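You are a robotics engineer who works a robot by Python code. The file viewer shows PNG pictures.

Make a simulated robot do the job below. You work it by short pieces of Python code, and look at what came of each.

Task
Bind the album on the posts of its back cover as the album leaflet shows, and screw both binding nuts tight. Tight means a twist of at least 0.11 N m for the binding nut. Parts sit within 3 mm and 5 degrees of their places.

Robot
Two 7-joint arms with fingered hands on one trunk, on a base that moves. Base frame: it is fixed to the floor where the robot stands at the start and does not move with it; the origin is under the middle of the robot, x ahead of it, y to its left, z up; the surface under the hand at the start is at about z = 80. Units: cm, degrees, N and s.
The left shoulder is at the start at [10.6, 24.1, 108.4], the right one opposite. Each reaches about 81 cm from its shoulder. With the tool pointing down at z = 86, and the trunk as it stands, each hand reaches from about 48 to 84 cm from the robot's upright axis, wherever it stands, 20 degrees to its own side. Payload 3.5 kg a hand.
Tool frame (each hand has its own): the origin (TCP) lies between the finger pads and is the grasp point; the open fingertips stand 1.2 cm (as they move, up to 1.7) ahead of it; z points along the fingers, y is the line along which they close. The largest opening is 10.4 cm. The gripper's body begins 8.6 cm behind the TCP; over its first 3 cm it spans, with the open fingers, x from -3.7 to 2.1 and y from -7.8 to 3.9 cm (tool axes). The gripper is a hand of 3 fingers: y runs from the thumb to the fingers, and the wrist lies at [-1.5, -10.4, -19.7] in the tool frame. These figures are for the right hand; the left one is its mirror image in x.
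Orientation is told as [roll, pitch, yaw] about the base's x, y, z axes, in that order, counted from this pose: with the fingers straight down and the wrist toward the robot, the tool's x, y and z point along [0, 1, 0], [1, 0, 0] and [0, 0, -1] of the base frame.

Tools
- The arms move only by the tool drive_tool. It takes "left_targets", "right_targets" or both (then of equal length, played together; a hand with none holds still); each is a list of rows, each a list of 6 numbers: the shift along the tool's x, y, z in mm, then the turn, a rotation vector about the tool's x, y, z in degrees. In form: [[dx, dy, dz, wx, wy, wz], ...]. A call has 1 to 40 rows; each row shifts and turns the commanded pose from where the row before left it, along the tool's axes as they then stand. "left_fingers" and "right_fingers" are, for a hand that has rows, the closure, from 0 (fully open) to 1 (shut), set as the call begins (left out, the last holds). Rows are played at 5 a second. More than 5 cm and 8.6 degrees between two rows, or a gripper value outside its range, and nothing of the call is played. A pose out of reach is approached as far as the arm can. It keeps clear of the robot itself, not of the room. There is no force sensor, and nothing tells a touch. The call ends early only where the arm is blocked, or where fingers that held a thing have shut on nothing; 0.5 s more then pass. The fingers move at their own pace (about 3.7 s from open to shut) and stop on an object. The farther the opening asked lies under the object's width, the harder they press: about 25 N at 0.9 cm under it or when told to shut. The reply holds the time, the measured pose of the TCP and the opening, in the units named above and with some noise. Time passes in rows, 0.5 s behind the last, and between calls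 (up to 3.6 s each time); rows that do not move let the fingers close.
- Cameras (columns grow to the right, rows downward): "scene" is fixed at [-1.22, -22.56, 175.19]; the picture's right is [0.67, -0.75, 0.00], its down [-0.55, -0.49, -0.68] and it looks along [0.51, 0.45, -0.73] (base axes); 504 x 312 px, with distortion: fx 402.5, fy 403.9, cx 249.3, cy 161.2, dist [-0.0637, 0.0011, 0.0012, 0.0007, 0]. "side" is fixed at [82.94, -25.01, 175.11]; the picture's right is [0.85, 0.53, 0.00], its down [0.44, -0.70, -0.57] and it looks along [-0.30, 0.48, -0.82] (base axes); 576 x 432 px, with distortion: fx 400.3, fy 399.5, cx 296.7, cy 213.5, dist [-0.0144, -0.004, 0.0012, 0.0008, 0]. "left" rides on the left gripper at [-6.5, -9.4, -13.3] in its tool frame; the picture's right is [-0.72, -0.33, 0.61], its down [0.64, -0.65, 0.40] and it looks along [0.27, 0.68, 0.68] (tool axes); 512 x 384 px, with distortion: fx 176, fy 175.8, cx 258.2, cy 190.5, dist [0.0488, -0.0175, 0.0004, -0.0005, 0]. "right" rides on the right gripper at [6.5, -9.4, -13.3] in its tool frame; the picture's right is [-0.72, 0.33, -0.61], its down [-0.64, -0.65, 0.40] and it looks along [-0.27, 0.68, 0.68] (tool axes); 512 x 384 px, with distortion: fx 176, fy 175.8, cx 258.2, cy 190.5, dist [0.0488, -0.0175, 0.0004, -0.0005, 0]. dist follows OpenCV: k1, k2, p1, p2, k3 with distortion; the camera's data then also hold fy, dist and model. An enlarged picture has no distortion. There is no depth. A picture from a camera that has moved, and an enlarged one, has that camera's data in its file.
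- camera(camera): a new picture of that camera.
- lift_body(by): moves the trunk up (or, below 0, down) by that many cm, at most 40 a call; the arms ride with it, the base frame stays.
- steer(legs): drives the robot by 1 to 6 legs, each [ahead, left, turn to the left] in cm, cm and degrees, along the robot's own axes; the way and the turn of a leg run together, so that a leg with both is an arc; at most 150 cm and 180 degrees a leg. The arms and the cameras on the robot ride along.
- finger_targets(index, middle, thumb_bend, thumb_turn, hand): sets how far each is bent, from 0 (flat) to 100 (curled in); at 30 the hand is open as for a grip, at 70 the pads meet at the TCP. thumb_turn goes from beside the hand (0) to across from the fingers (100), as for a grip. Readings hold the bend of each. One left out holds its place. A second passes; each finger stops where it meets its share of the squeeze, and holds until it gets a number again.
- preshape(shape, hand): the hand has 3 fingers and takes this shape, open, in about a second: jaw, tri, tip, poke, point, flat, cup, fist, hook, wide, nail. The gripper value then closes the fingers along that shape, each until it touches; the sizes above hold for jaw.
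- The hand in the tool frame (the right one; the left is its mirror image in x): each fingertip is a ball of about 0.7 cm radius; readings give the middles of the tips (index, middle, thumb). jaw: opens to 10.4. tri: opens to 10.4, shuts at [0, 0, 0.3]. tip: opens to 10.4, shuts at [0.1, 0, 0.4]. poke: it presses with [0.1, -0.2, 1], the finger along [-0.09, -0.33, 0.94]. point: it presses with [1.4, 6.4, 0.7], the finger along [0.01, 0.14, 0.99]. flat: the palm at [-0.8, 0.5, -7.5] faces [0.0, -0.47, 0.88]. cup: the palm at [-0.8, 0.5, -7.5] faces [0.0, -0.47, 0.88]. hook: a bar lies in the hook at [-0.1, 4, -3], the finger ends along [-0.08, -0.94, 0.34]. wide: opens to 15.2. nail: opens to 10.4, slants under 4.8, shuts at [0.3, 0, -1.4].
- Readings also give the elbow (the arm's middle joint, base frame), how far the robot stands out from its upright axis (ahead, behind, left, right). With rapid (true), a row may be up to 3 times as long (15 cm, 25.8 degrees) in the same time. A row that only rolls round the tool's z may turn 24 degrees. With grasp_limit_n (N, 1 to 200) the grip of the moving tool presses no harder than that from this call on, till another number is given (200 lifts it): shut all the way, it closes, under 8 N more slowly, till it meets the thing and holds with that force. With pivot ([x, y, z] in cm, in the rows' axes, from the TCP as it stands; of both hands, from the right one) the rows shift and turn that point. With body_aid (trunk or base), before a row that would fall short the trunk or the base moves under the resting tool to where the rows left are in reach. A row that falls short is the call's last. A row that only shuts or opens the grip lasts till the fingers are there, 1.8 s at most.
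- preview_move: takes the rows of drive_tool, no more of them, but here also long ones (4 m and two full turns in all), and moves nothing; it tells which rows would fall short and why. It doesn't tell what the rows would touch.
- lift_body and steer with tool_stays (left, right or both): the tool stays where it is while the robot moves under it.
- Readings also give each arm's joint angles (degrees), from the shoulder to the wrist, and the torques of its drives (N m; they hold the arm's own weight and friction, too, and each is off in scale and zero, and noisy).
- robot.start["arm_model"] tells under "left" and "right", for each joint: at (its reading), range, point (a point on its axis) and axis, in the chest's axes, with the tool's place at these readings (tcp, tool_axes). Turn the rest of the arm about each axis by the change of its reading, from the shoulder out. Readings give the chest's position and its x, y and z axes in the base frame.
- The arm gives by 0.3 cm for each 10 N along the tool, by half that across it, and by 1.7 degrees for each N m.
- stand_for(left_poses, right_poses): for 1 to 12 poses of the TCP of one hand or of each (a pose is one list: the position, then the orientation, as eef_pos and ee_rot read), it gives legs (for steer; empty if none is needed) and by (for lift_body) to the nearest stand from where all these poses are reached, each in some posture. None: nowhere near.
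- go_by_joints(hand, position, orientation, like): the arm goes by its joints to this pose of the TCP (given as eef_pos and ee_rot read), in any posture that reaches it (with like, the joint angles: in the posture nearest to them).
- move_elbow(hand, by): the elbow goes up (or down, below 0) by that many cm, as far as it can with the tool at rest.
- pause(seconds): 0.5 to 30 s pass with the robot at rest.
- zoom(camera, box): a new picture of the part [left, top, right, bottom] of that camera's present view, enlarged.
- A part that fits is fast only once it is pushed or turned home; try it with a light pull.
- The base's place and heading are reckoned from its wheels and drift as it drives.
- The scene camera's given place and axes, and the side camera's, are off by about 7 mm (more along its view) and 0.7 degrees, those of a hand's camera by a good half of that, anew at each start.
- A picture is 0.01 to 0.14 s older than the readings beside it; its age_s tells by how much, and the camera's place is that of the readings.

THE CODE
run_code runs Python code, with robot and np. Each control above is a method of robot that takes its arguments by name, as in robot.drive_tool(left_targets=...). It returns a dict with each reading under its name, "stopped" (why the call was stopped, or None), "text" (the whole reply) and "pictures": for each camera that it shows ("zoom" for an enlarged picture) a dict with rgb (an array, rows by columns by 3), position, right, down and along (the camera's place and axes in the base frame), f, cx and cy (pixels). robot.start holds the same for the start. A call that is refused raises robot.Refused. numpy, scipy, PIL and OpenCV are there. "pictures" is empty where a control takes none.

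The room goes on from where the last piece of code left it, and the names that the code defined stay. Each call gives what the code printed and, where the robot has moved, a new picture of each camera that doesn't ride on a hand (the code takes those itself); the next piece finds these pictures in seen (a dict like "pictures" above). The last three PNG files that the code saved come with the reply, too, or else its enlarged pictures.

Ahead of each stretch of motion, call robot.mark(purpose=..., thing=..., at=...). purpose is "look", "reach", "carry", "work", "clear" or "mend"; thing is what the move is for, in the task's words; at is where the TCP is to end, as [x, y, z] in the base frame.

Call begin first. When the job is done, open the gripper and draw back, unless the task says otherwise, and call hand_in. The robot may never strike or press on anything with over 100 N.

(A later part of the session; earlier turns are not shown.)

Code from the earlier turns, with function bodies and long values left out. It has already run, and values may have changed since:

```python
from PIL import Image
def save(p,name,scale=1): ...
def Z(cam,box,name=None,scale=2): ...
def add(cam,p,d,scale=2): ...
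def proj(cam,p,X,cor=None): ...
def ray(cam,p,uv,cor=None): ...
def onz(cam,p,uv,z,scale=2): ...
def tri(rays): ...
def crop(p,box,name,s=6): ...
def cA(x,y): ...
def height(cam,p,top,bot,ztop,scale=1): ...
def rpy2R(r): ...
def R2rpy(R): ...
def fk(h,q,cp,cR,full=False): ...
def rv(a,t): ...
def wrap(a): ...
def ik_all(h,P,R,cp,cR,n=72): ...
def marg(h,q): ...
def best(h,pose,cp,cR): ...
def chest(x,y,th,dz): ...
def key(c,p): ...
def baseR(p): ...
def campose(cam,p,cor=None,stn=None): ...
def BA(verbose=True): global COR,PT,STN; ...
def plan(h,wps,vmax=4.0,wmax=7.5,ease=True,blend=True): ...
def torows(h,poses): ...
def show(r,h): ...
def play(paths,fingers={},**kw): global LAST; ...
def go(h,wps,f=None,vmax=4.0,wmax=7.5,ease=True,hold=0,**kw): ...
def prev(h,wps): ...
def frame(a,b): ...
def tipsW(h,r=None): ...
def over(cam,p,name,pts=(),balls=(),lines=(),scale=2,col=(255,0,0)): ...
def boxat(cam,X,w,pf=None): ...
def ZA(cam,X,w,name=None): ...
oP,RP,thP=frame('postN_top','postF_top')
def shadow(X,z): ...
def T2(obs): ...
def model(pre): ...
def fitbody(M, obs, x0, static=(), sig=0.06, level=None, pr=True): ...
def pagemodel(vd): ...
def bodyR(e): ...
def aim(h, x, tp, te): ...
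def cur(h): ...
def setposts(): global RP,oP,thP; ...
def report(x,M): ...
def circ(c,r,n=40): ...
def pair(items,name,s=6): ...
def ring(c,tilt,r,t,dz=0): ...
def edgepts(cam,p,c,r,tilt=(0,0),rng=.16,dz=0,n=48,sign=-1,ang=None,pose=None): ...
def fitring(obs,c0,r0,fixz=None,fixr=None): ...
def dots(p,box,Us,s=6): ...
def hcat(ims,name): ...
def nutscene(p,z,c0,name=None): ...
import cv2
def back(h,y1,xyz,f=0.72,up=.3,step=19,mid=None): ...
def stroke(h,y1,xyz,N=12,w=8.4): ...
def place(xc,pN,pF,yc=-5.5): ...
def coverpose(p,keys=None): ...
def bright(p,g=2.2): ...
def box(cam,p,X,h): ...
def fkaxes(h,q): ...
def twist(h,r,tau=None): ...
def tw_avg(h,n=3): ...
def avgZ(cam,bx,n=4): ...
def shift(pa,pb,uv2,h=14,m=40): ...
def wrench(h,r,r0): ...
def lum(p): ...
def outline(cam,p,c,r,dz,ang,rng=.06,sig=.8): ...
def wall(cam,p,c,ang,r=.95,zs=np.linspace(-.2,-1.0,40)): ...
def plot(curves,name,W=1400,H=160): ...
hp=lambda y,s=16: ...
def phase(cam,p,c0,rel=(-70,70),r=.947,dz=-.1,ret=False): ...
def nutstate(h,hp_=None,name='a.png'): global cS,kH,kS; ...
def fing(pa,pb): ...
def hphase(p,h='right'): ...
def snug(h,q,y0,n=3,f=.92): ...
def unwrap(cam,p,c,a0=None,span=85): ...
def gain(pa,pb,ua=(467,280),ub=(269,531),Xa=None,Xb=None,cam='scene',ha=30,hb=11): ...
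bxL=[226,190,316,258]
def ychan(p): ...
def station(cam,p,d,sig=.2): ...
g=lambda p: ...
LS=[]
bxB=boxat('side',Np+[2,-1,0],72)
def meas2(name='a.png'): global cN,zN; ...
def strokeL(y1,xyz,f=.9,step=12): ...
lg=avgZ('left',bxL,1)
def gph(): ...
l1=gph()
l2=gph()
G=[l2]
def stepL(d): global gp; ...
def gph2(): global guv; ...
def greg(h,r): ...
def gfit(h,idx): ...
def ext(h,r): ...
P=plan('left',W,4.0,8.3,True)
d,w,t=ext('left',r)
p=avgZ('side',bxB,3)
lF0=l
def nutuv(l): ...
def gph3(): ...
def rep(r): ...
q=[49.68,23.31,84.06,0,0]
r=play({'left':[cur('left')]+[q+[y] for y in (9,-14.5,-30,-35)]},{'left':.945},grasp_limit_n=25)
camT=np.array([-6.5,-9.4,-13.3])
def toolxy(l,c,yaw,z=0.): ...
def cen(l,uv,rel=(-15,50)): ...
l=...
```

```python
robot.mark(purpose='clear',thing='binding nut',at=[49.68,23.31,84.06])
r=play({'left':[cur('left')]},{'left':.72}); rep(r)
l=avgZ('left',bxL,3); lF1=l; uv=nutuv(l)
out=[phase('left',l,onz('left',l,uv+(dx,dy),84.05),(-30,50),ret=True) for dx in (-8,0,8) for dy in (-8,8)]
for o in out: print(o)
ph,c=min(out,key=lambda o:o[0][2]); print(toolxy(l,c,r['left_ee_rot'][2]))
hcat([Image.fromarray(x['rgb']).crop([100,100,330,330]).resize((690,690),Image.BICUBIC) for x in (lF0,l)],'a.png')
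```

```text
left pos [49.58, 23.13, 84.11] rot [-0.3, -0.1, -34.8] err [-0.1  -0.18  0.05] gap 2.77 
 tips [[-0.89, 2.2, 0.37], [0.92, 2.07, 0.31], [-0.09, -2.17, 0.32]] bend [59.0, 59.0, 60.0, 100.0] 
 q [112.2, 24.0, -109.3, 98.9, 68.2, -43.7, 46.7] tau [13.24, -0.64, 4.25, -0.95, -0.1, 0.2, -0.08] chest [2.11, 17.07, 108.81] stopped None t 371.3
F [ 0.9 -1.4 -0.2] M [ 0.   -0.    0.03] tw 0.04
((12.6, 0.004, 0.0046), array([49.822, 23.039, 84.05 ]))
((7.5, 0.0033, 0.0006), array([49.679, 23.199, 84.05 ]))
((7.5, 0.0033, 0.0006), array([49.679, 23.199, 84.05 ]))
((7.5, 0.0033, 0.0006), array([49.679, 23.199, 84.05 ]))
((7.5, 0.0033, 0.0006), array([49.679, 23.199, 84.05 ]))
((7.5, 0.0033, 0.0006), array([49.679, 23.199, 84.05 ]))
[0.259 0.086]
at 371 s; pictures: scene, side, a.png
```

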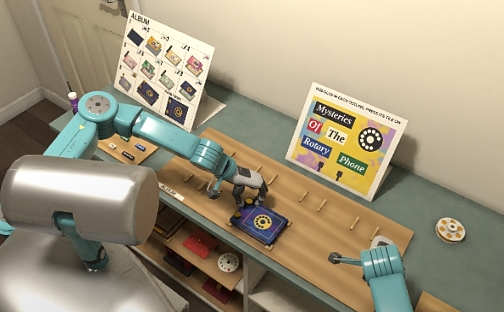

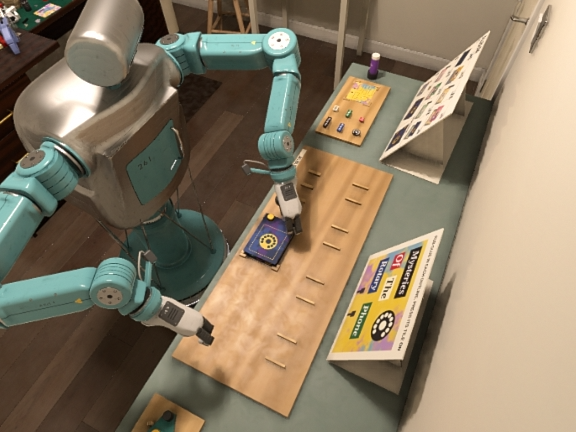

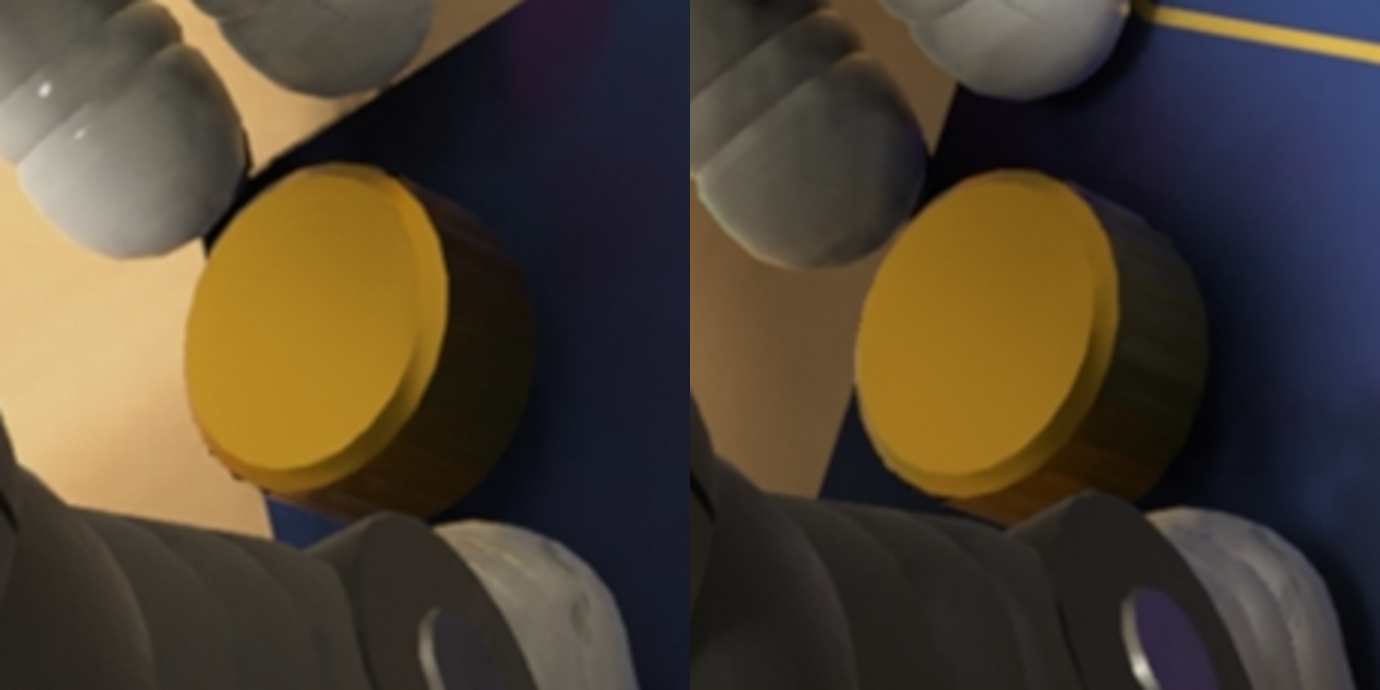

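```python
p=avgZ('side',bxB,3); ph,c=phase('side',p,[44.15,22.6,84.05],(-45,55),ret=True); ph,c=phase('side',p,c,(-45,55),ret=True); print('N',ph,c)
robot.mark(purpose='reach',thing='binding nut',at=[44.15,22.67,84.08])
W=[[49.68,23.31,85.35,0,0,-24],[48.8,23.2,85.9,0,0,-17],[45.1,22.78,85.9,0,0,-3],[44.16,22.67,85.35,0,0,4],[44.15,22.67,84.08,0,0,15]]
P=np.array([[49.68,23.31,84.4,0,0,-33],[49.66,23.31,85.15,0,0,-28],[49.2,23.26,85.75,0,0,-23],[47.8,23.1,85.95,0,0,-15],[46.0,22.88,85.95,0,0,-7],[44.7,22.73,85.8,0,0,0],[44.2,22.68,85.35,0,0,6],[44.15,22.67,84.7,0,0,11],[44.15,22.67,84.25,0,0,14],[44.15,22.67,84.08,0,0,15]])
r=play({'left':P}); rep(r)
l=avgZ('left',bxL,3); lN0=l; uv=nutuv(l)
out=[phase('left',l,onz('left',l,uv+(dx,dy),84.05),(-30,50),ret=True) for dx in (-8,0,8) for dy in (-8,8)]
ph,c=min(out,key=lambda o:o[0][2]); print(ph,c,toolxy(l,c,r['left_ee_rot'][2]))
hcat([Image.fromarray(x['rgb']).crop([60,60,360,360]).resize((600,600),Image.BICUBIC) for x in (lF0,l)],'a.png')
```

```text
N (9.1, 0.0031, 0.0007) [44.181 22.653 84.05 ]
left pos [44.16, 22.59, 84.1] rot [-0.1, 0.2, 15.1] err [ 0.01 -0.08  0.02] gap 2.84 
 tips [[-0.89, 2.2, 0.37], [0.92, 2.07, 0.31], [0.03, -2.25, 0.3]] bend [59.0, 59.0, 59.0, 100.0] 
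 q [112.4, 12.1, -107.4, 109.8, 57.1, -84.7, 112.3] tau [12.26, -0.6, 4.56, -0.74, -0.42, -0.21, -0.03] chest [2.04, 17.11, 108.91] stopped None t 373.7
F [ 0.3 -0.3 -0.9] M [ 0.01 -0.    0.01] tw 0.02
(7.5, 0.0028, 0.0007) [44.159 22.785 84.05 ] [0.247 0.059]
at 374 s; pictures: scene, side, a.png
```

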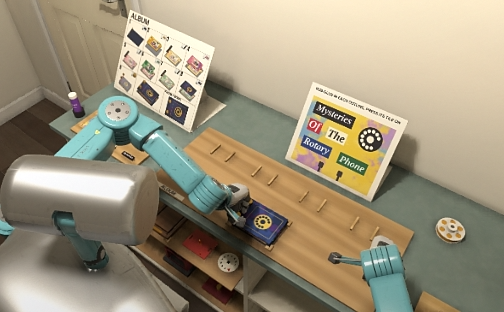

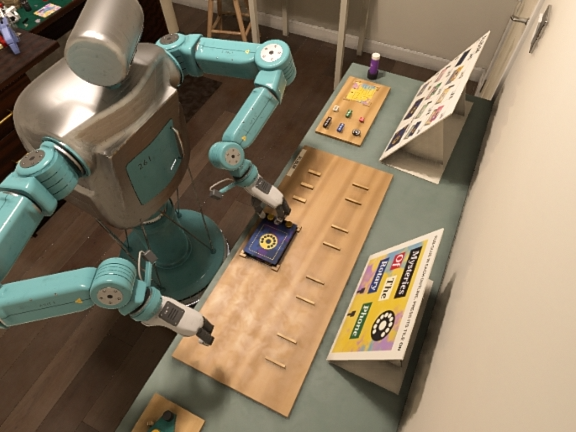

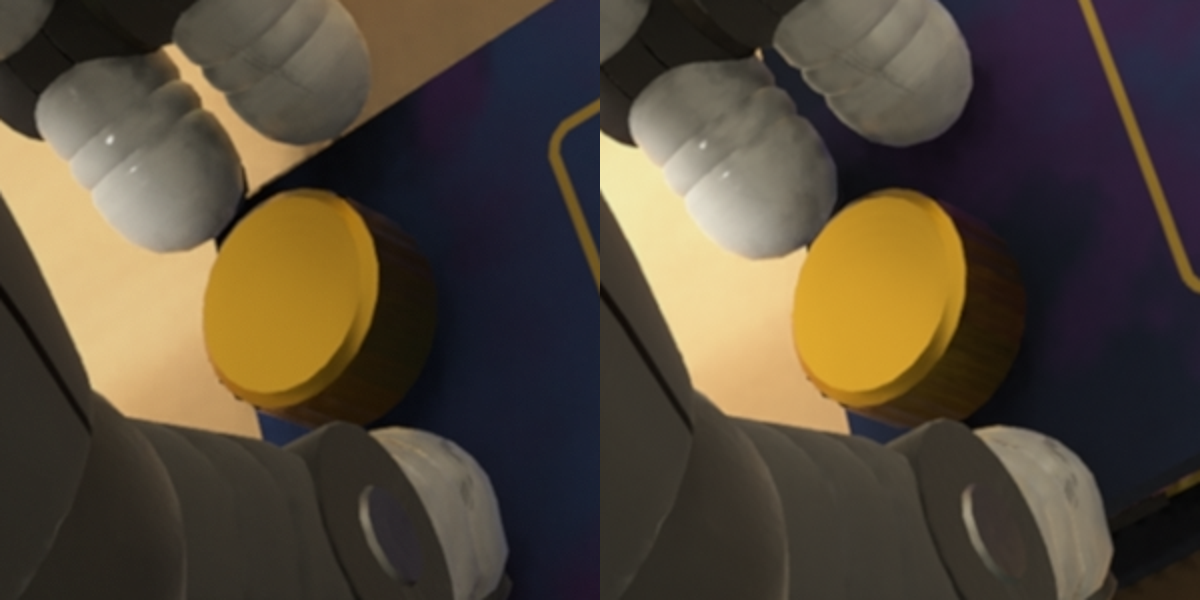

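```python
robot.mark(purpose='work',thing='binding nut',at=[44.17,22.68,84.07])
q=[44.17,22.68,84.07,0,0]
r=play({'left':[cur('left')]+[q+[y] for y in (9,-14.5,-32,-37.5)]},{'left':.945},grasp_limit_n=25); rep(r)
try: gp=gph3()
except Exception as e: print(e)
hcat([Image.fromarray(x['rgb']).crop([60,60,360,360]).resize((500,500),Image.BICUBIC) for x in (l2,G[-2],G[-1])],'a.png'); ZA('side',oP+[0,-5.5,-1],96,'c.png')
```

```text
left pos [43.99, 22.7, 84.0] rot [0.0, -0.1, -37.1] err [-0.18  0.02 -0.07] gap 1.26 
 tips [[-0.92, 0.99, 0.19], [1.01, 1.1, 0.18], [-0.79, -0.88, 0.17]] bend [70.0, 68.0, 66.0, 98.0] 
 q [115.4, 26.4, -112.7, 112.1, 60.4, -44.8, 58.2] tau [13.08, -0.02, 5.37, -2.03, -0.79, 0.53, -0.2] chest [2.0, 17.14, 108.9] stopped None t 375.8
F [ 2.   2.1 -1.5] M [-0.01 -0.04  0.2 ] tw 0.22
grip phase (13.9, 0.0198, 0.0097) [44.126 22.721 84.05 ] [381. 407.]
at 376 s; pictures: scene, side, a.png, c.png
```

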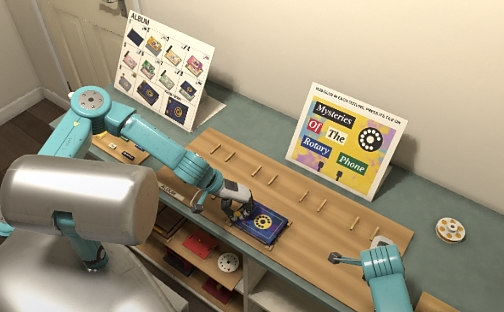

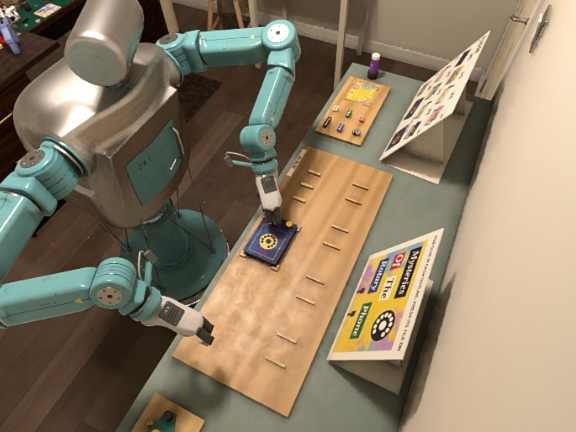

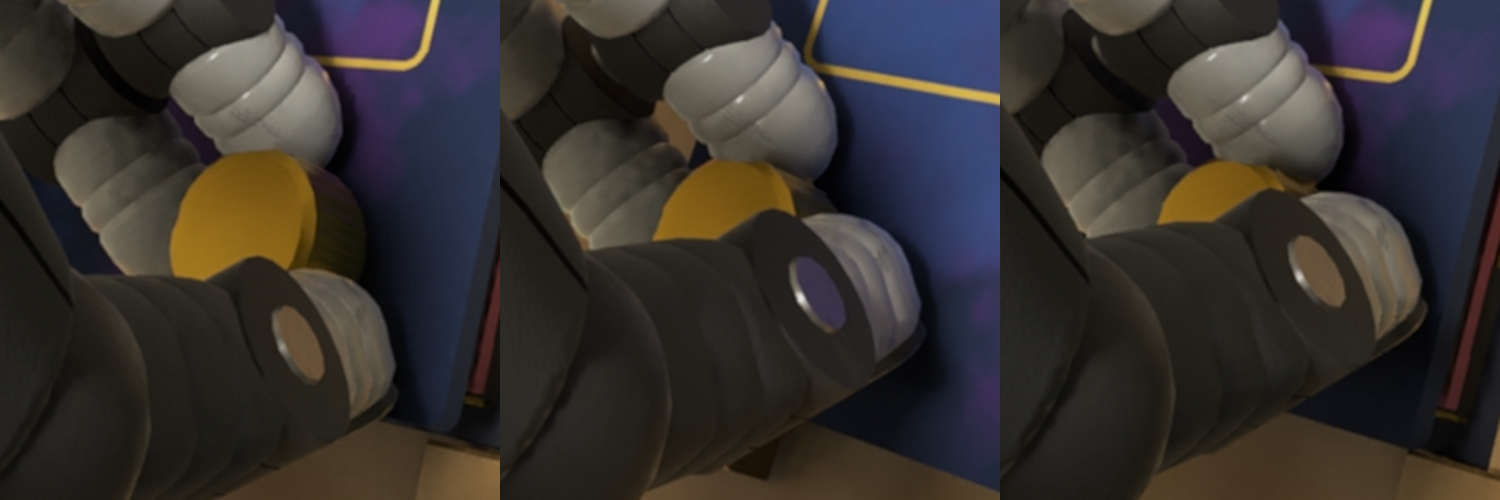

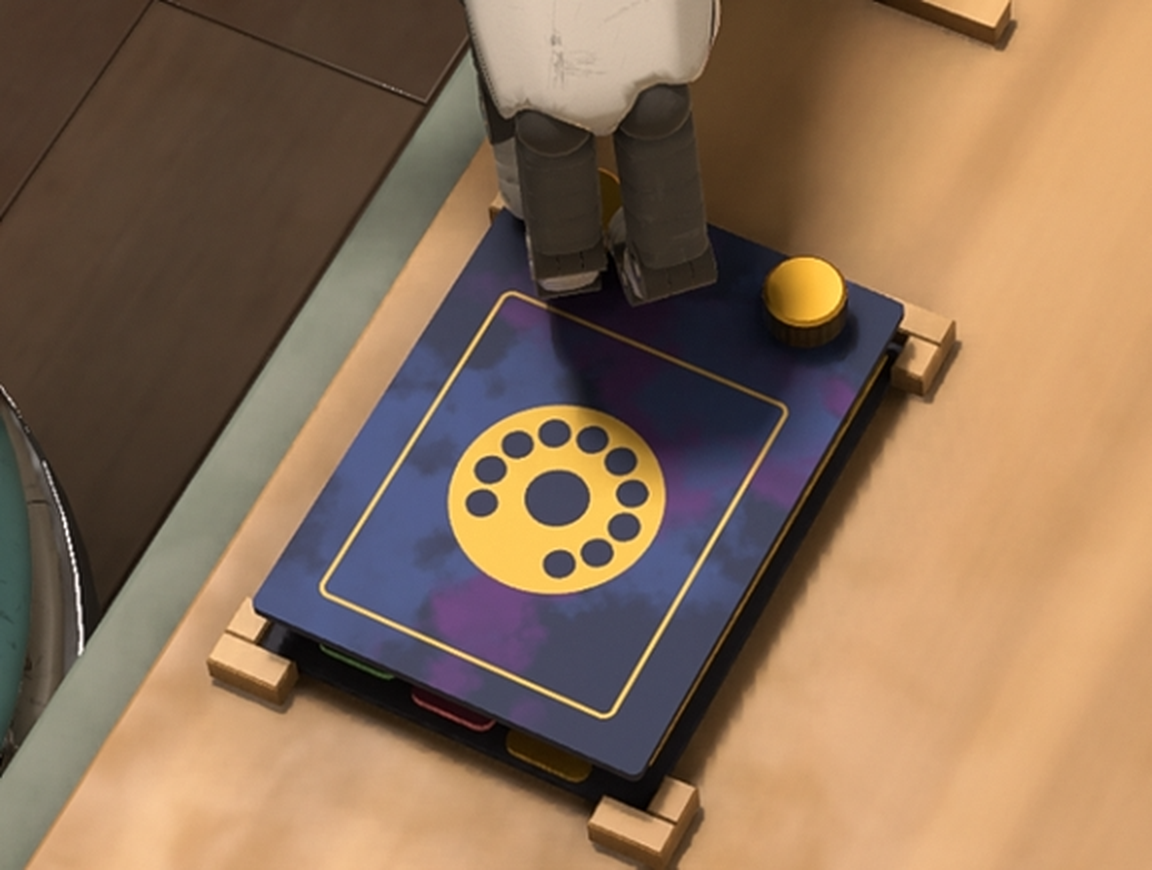

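```python
robot.mark(purpose='clear',thing='binding nut',at=[42,36,95])
P=np.array([[44.17,22.68,84.07,0,0,-37.5],[44.17,22.68,84.5,0,0,-37],[44.17,22.7,85.6,0,0,-36],[44.1,23.1,87.2,0,0,-34]])
W=[[44.17,22.7,86.0,0,0,-36],[43.9,24.5,89.5,0,0,-31],[42,36,95,0,0,-15]]
prev('left',W)
P=plan('left',W,3.0,7.5,True); print(P.round(1))
lead=np.array([[44.17,22.68,z,0,0,-37.5] for z in (84.09,84.12,84.17,84.3)])
P=np.vstack([lead,P[P[:,2]>84.6]]); print(P.round(1))
```

```text
every row is in reach
left fingertips at the last pose, as now bent (base frame): [[42.6, 34.9, 94.7], [43.2, 36.7, 94.7], [40.8, 35.4, 94.8]]
[[ 44.2  22.8  85.5   0.    0.  -36.3]
 [ 44.   23.8  87.9   0.    0.  -33.1]
 [ 43.7  25.6  89.8   0.    0.  -29.6]
 [ 43.3  28.   91.2   0.    0.  -26.1]
 [ 42.9  30.5  92.4   0.    0.  -22.6]
 [ 42.5  33.   93.6   0.    0.  -19.2]
 [ 42.1  35.1  94.6   0.    0.  -16.2]
 [ 42.   36.   95.    0.    0.  -15. ]]
[[ 44.2  22.7  84.1   0.    0.  -37.5]
 [ 44.2  22.7  84.1   0.    0.  -37.5]
 [ 44.2  22.7  84.2   0.    0.  -37.5]
 [ 44.2  22.7  84.3   0.    0.  -37.5]
 [ 44.2  22.8  85.5   0.    0.  -36.3]
 [ 44.   23.8  87.9   0.    0.  -33.1]
 [ 43.7  25.6  89.8   0.    0.  -29.6]
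 [ 43.3  28.   91.2   0.    0.  -26.1]
 [ 42.9  30.5  92.4   0.    0.  -22.6]
 [ 42.5  33.   93.6   0.    0.  -19.2]
 [ 42.1  35.1  94.6   0.    0.  -16.2]
 [ 42.   36.   95.    0.    0.  -15. ]]
at 376 s; pictures: scene, side
```

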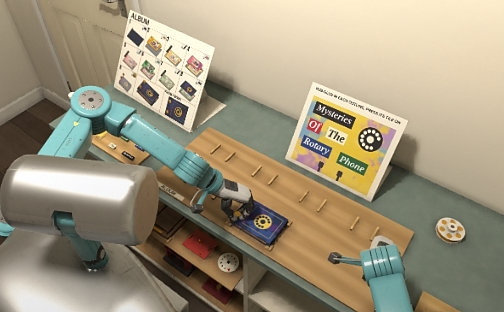

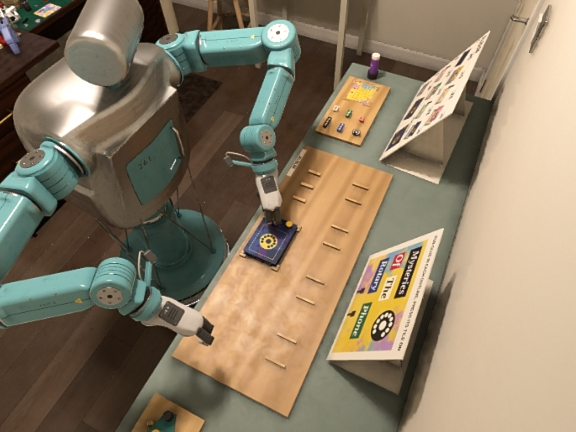

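```python
r=play({'left':P},{'left':.3})
ZA('scene',oP+[0,-5.5,-1],84,'b.png'); pH=ZA('side',oP+[0,-5.5,-1],96,'c.png')
p=avgZ('side',bxB,4)
for nm,c0,rel in (('N',[44.17,22.64,84.05],(-45,55)),('F',[49.68,23.28,84.05],(-45,55))):
    ph,c=phase('side',p,c0,rel,ret=True); ph,c=phase('side',p,c,rel,ret=True); print(nm,ph,c)
```

```text
left pos [41.79, 36.0, 95.13] rot [0.0, 0.0, -15.0] err [-0.21  0.    0.13] gap 7.25 
 tips [[-0.85, 4.38, 0.34], [0.75, 4.37, 0.41], [0.04, -4.51, 0.34]] bend [42.0, 42.0, 42.0, 99.0] 
 q [133.2, 49.4, -110.7, 126.4, 73.7, -60.1, 62.5] tau [10.14, -2.36, 4.44, -1.92, -0.18, 0.36, -0.05] chest [2.03, 17.12, 108.95] stopped None t 380.0
N (8.1, 0.0025, 0.001) [44.17  22.669 84.05 ]
F (6.6, 0.0021, 0.0017) [49.739 23.277 84.05 ]
at 380 s; pictures: scene, side, b.png, c.png
```

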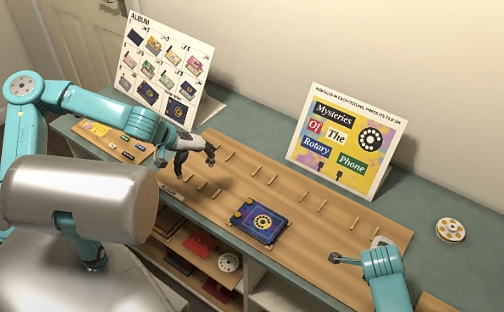

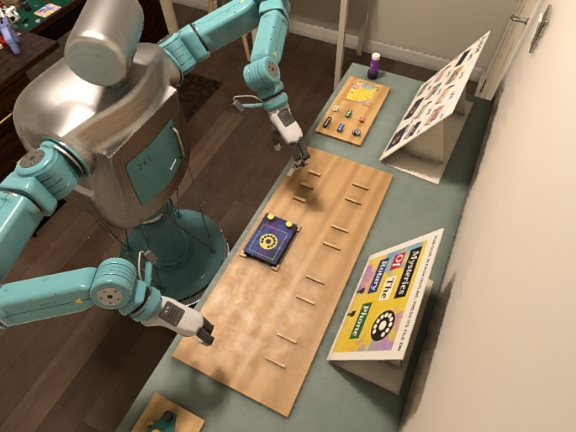

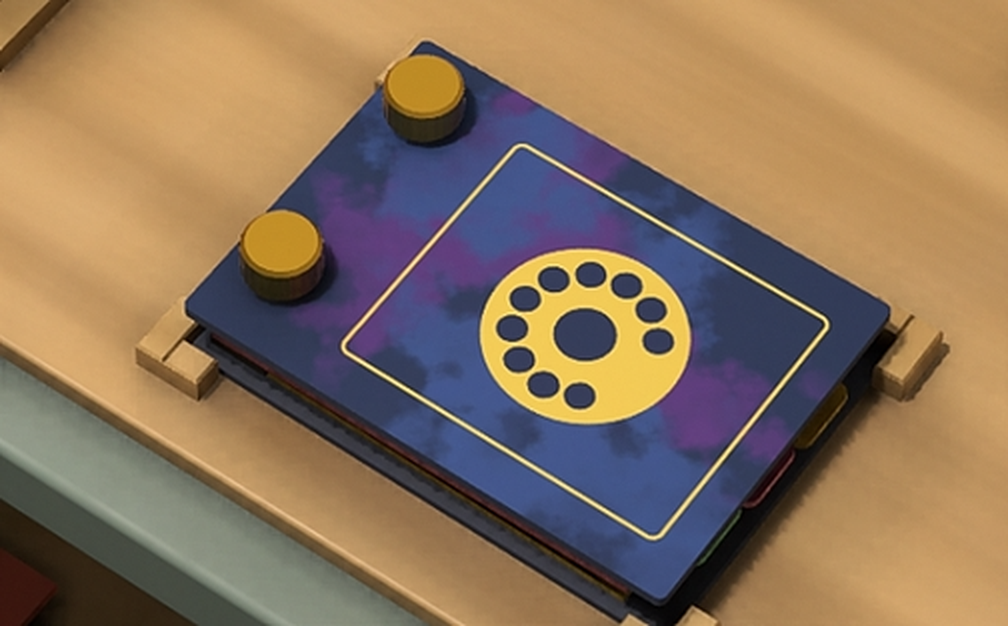

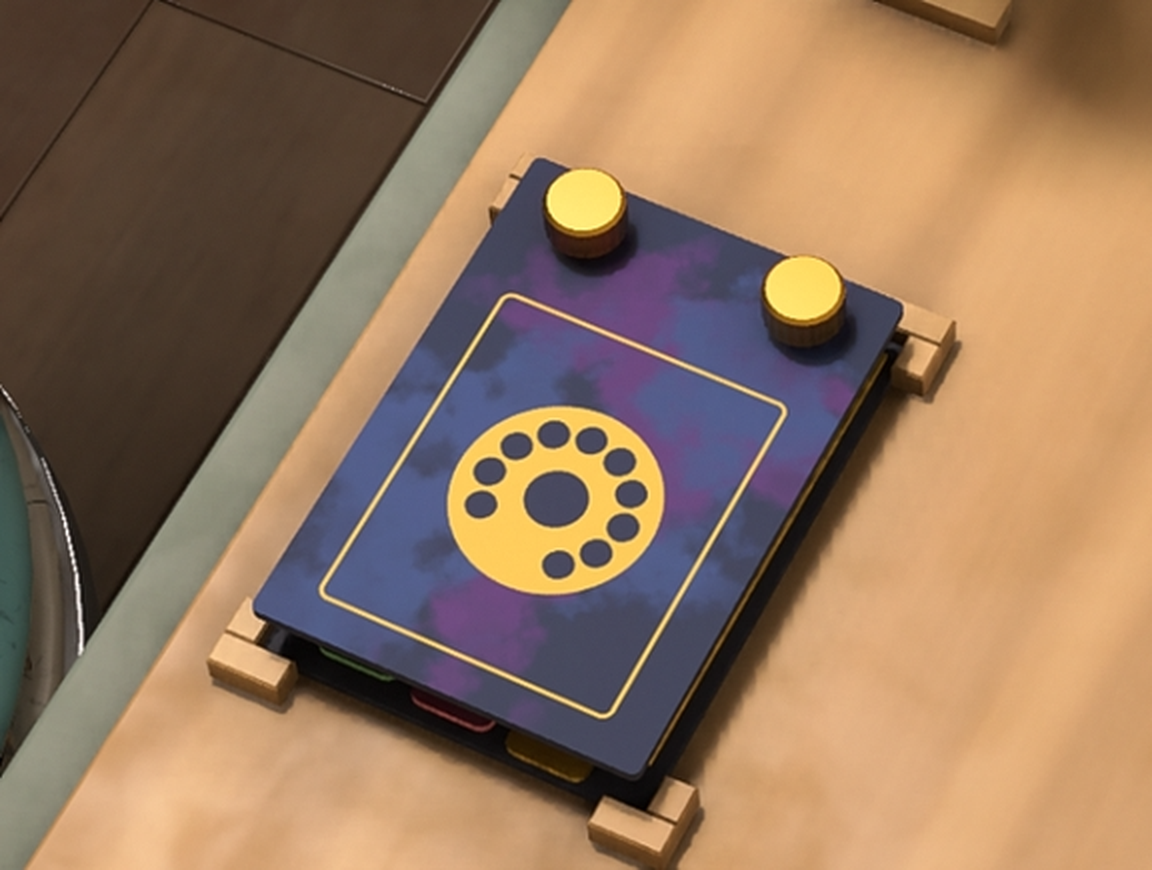

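```python
bs=[228,190,288,235]
s=avgZ('scene',bs,4); p=avgZ('side',bxB,4)
def tri(cS,cC):
    o1=campose('side',p)[0]; o2=campose('scene',s)[0]; d1=cS-o1; d2=cC-o2
    t=np.linalg.lstsq(np.c_[d1,-d2],o2-o1,rcond=None)[0]; return (o1+t[0]*d1+o2+t[1]*d2)/2
res={}
im=s['rgb'].astype(float); m=((im[...,1]>2.2*im[...,2])&(im[...,0]>150)).astype(np.uint8); m=cv2.erode(m,np.ones((5,5),np.uint8))
n,lab,st,ce=cv2.connectedComponentsWithStats(m); print([(ce[k].round(),st[k,4]) for k in range(1,n) if st[k,4]>200])
for nm,c0 in (('N',[44.17,22.67,84.05]),('F',[49.74,23.28,84.05])):
    cS=phase('side',p,c0,(-45,55),ret=True)[1]
    u=np.array(proj('scene',s,cS)); k=1+np.argmin([np.linalg.norm(ce[k]-u)+(1e3 if st[k,4]<200 else 0) for k in range(1,n)])
    cC=onz('scene',s,2*ce[k],84.05)
    for _ in range(3): ph,cC=phase('scene',s,cC,(-55,55),ret=True)
    res[nm]=tri(cS,cC); print(nm,ph,cS,cC,res[nm])
print('diff',res['F']-res['N'])
try: print('cover',coverpose(pH))
except Exception as e: print(e)
st0=robot.start['pictures']
a=np.vstack([np.hstack([cv2.resize(st0[c]['rgb'],(700,int(700*st0[c]['rgb'].shape[0]/st0[c]['rgb'].shape[1]))),cv2.resize(seen[c]['rgb'],(700,int(700*st0[c]['rgb'].shape[0]/st0[c]['rgb'].shape[1])))]) for c in ('scene','side')])
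Image.fromarray(a).save('a.png')
z=robot.zoom(camera='scene',box=[105,5,225,125])['pictures']['zoom']['rgb']; Image.fromarray(z).resize((z.shape[1]*3,z.shape[0]*3),Image.BICUBIC).save('b.png')
```

```text
[(array([190.,  76.]), np.int32(819)), (array([107., 167.]), np.int32(887)), (array([301., 236.]), np.int32(1915))]
N (7.2, 0.0023, 0.0016) [44.17  22.669 84.05 ] [44.196 22.666 84.05 ] [44.182 22.653 84.078]
F (7.2, 0.0023, 0.0015) [49.739 23.278 84.05 ] [49.76  23.285 84.05 ] [49.747 23.269 84.073]
diff [ 5.564  0.617 -0.005]
['fNL', 'fFL', 'fNR', 'fFR', 'd1', 'd10'] 0.01622855497717879
cover [46.871 22.997 82.81  -0.16   0.075  6.426 -0.209  0.024 -0.074  0.002  0.013 -0.   ]
at 380 s; pictures: a.png, b.png
```

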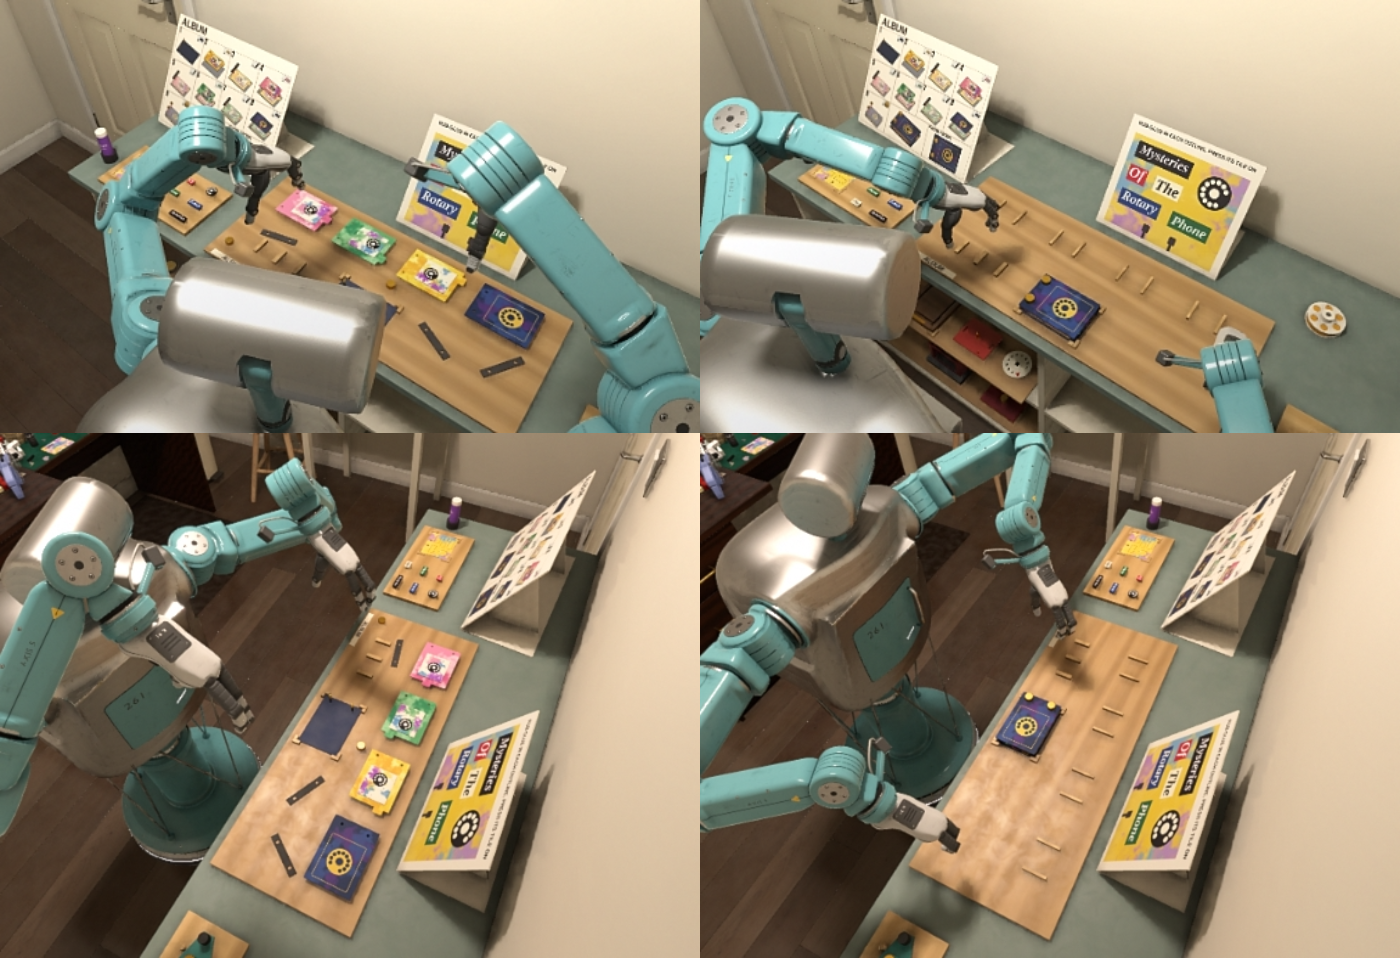

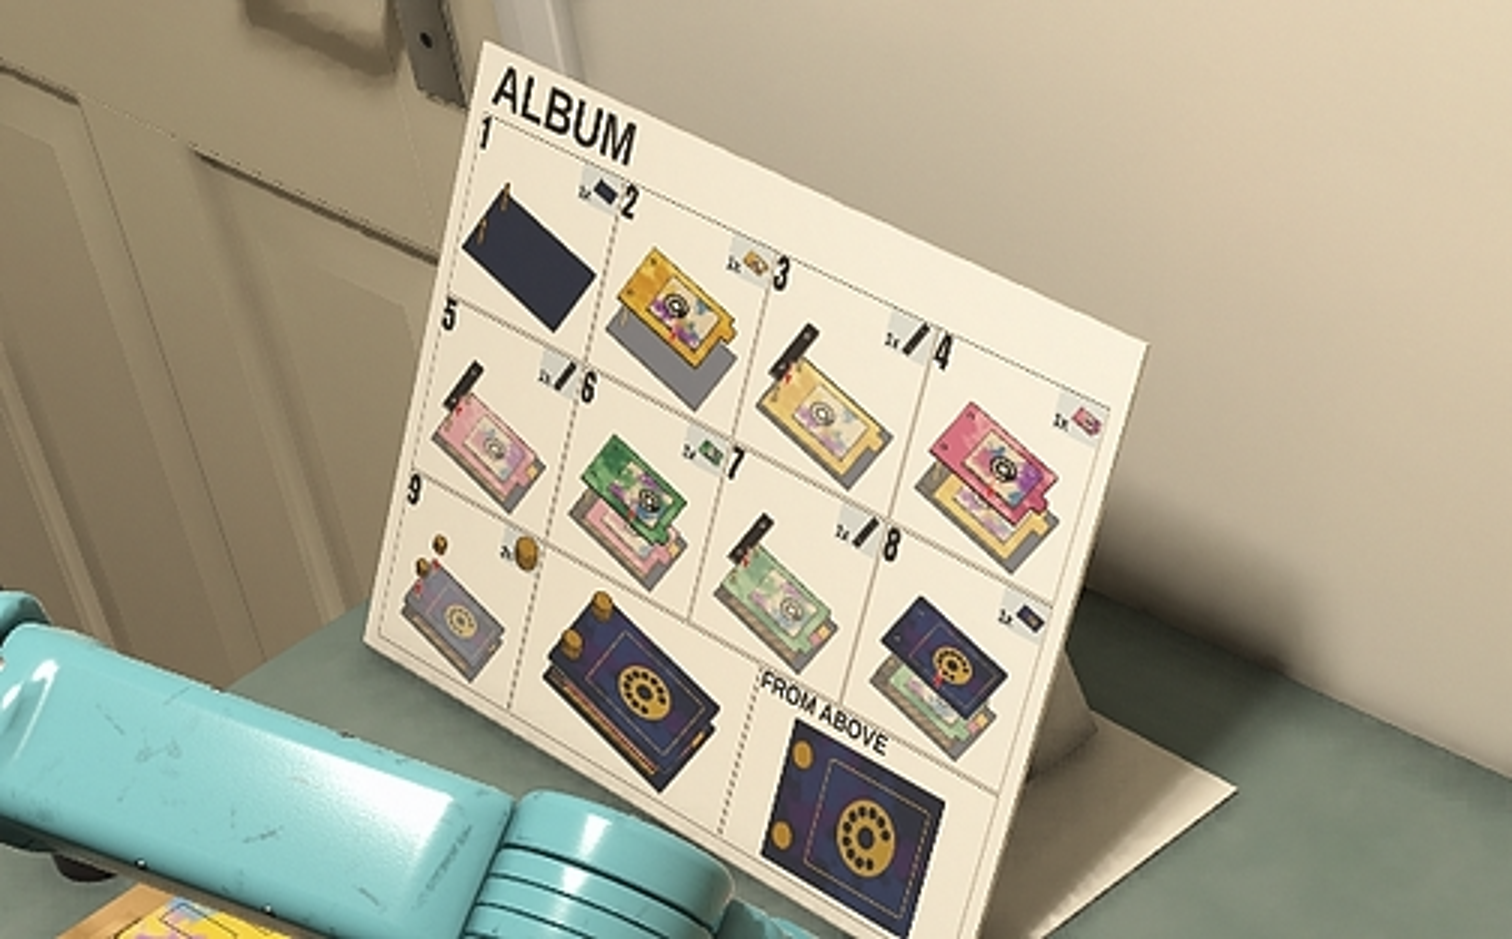

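Request:
hand_in()

```text
Handed in.
```

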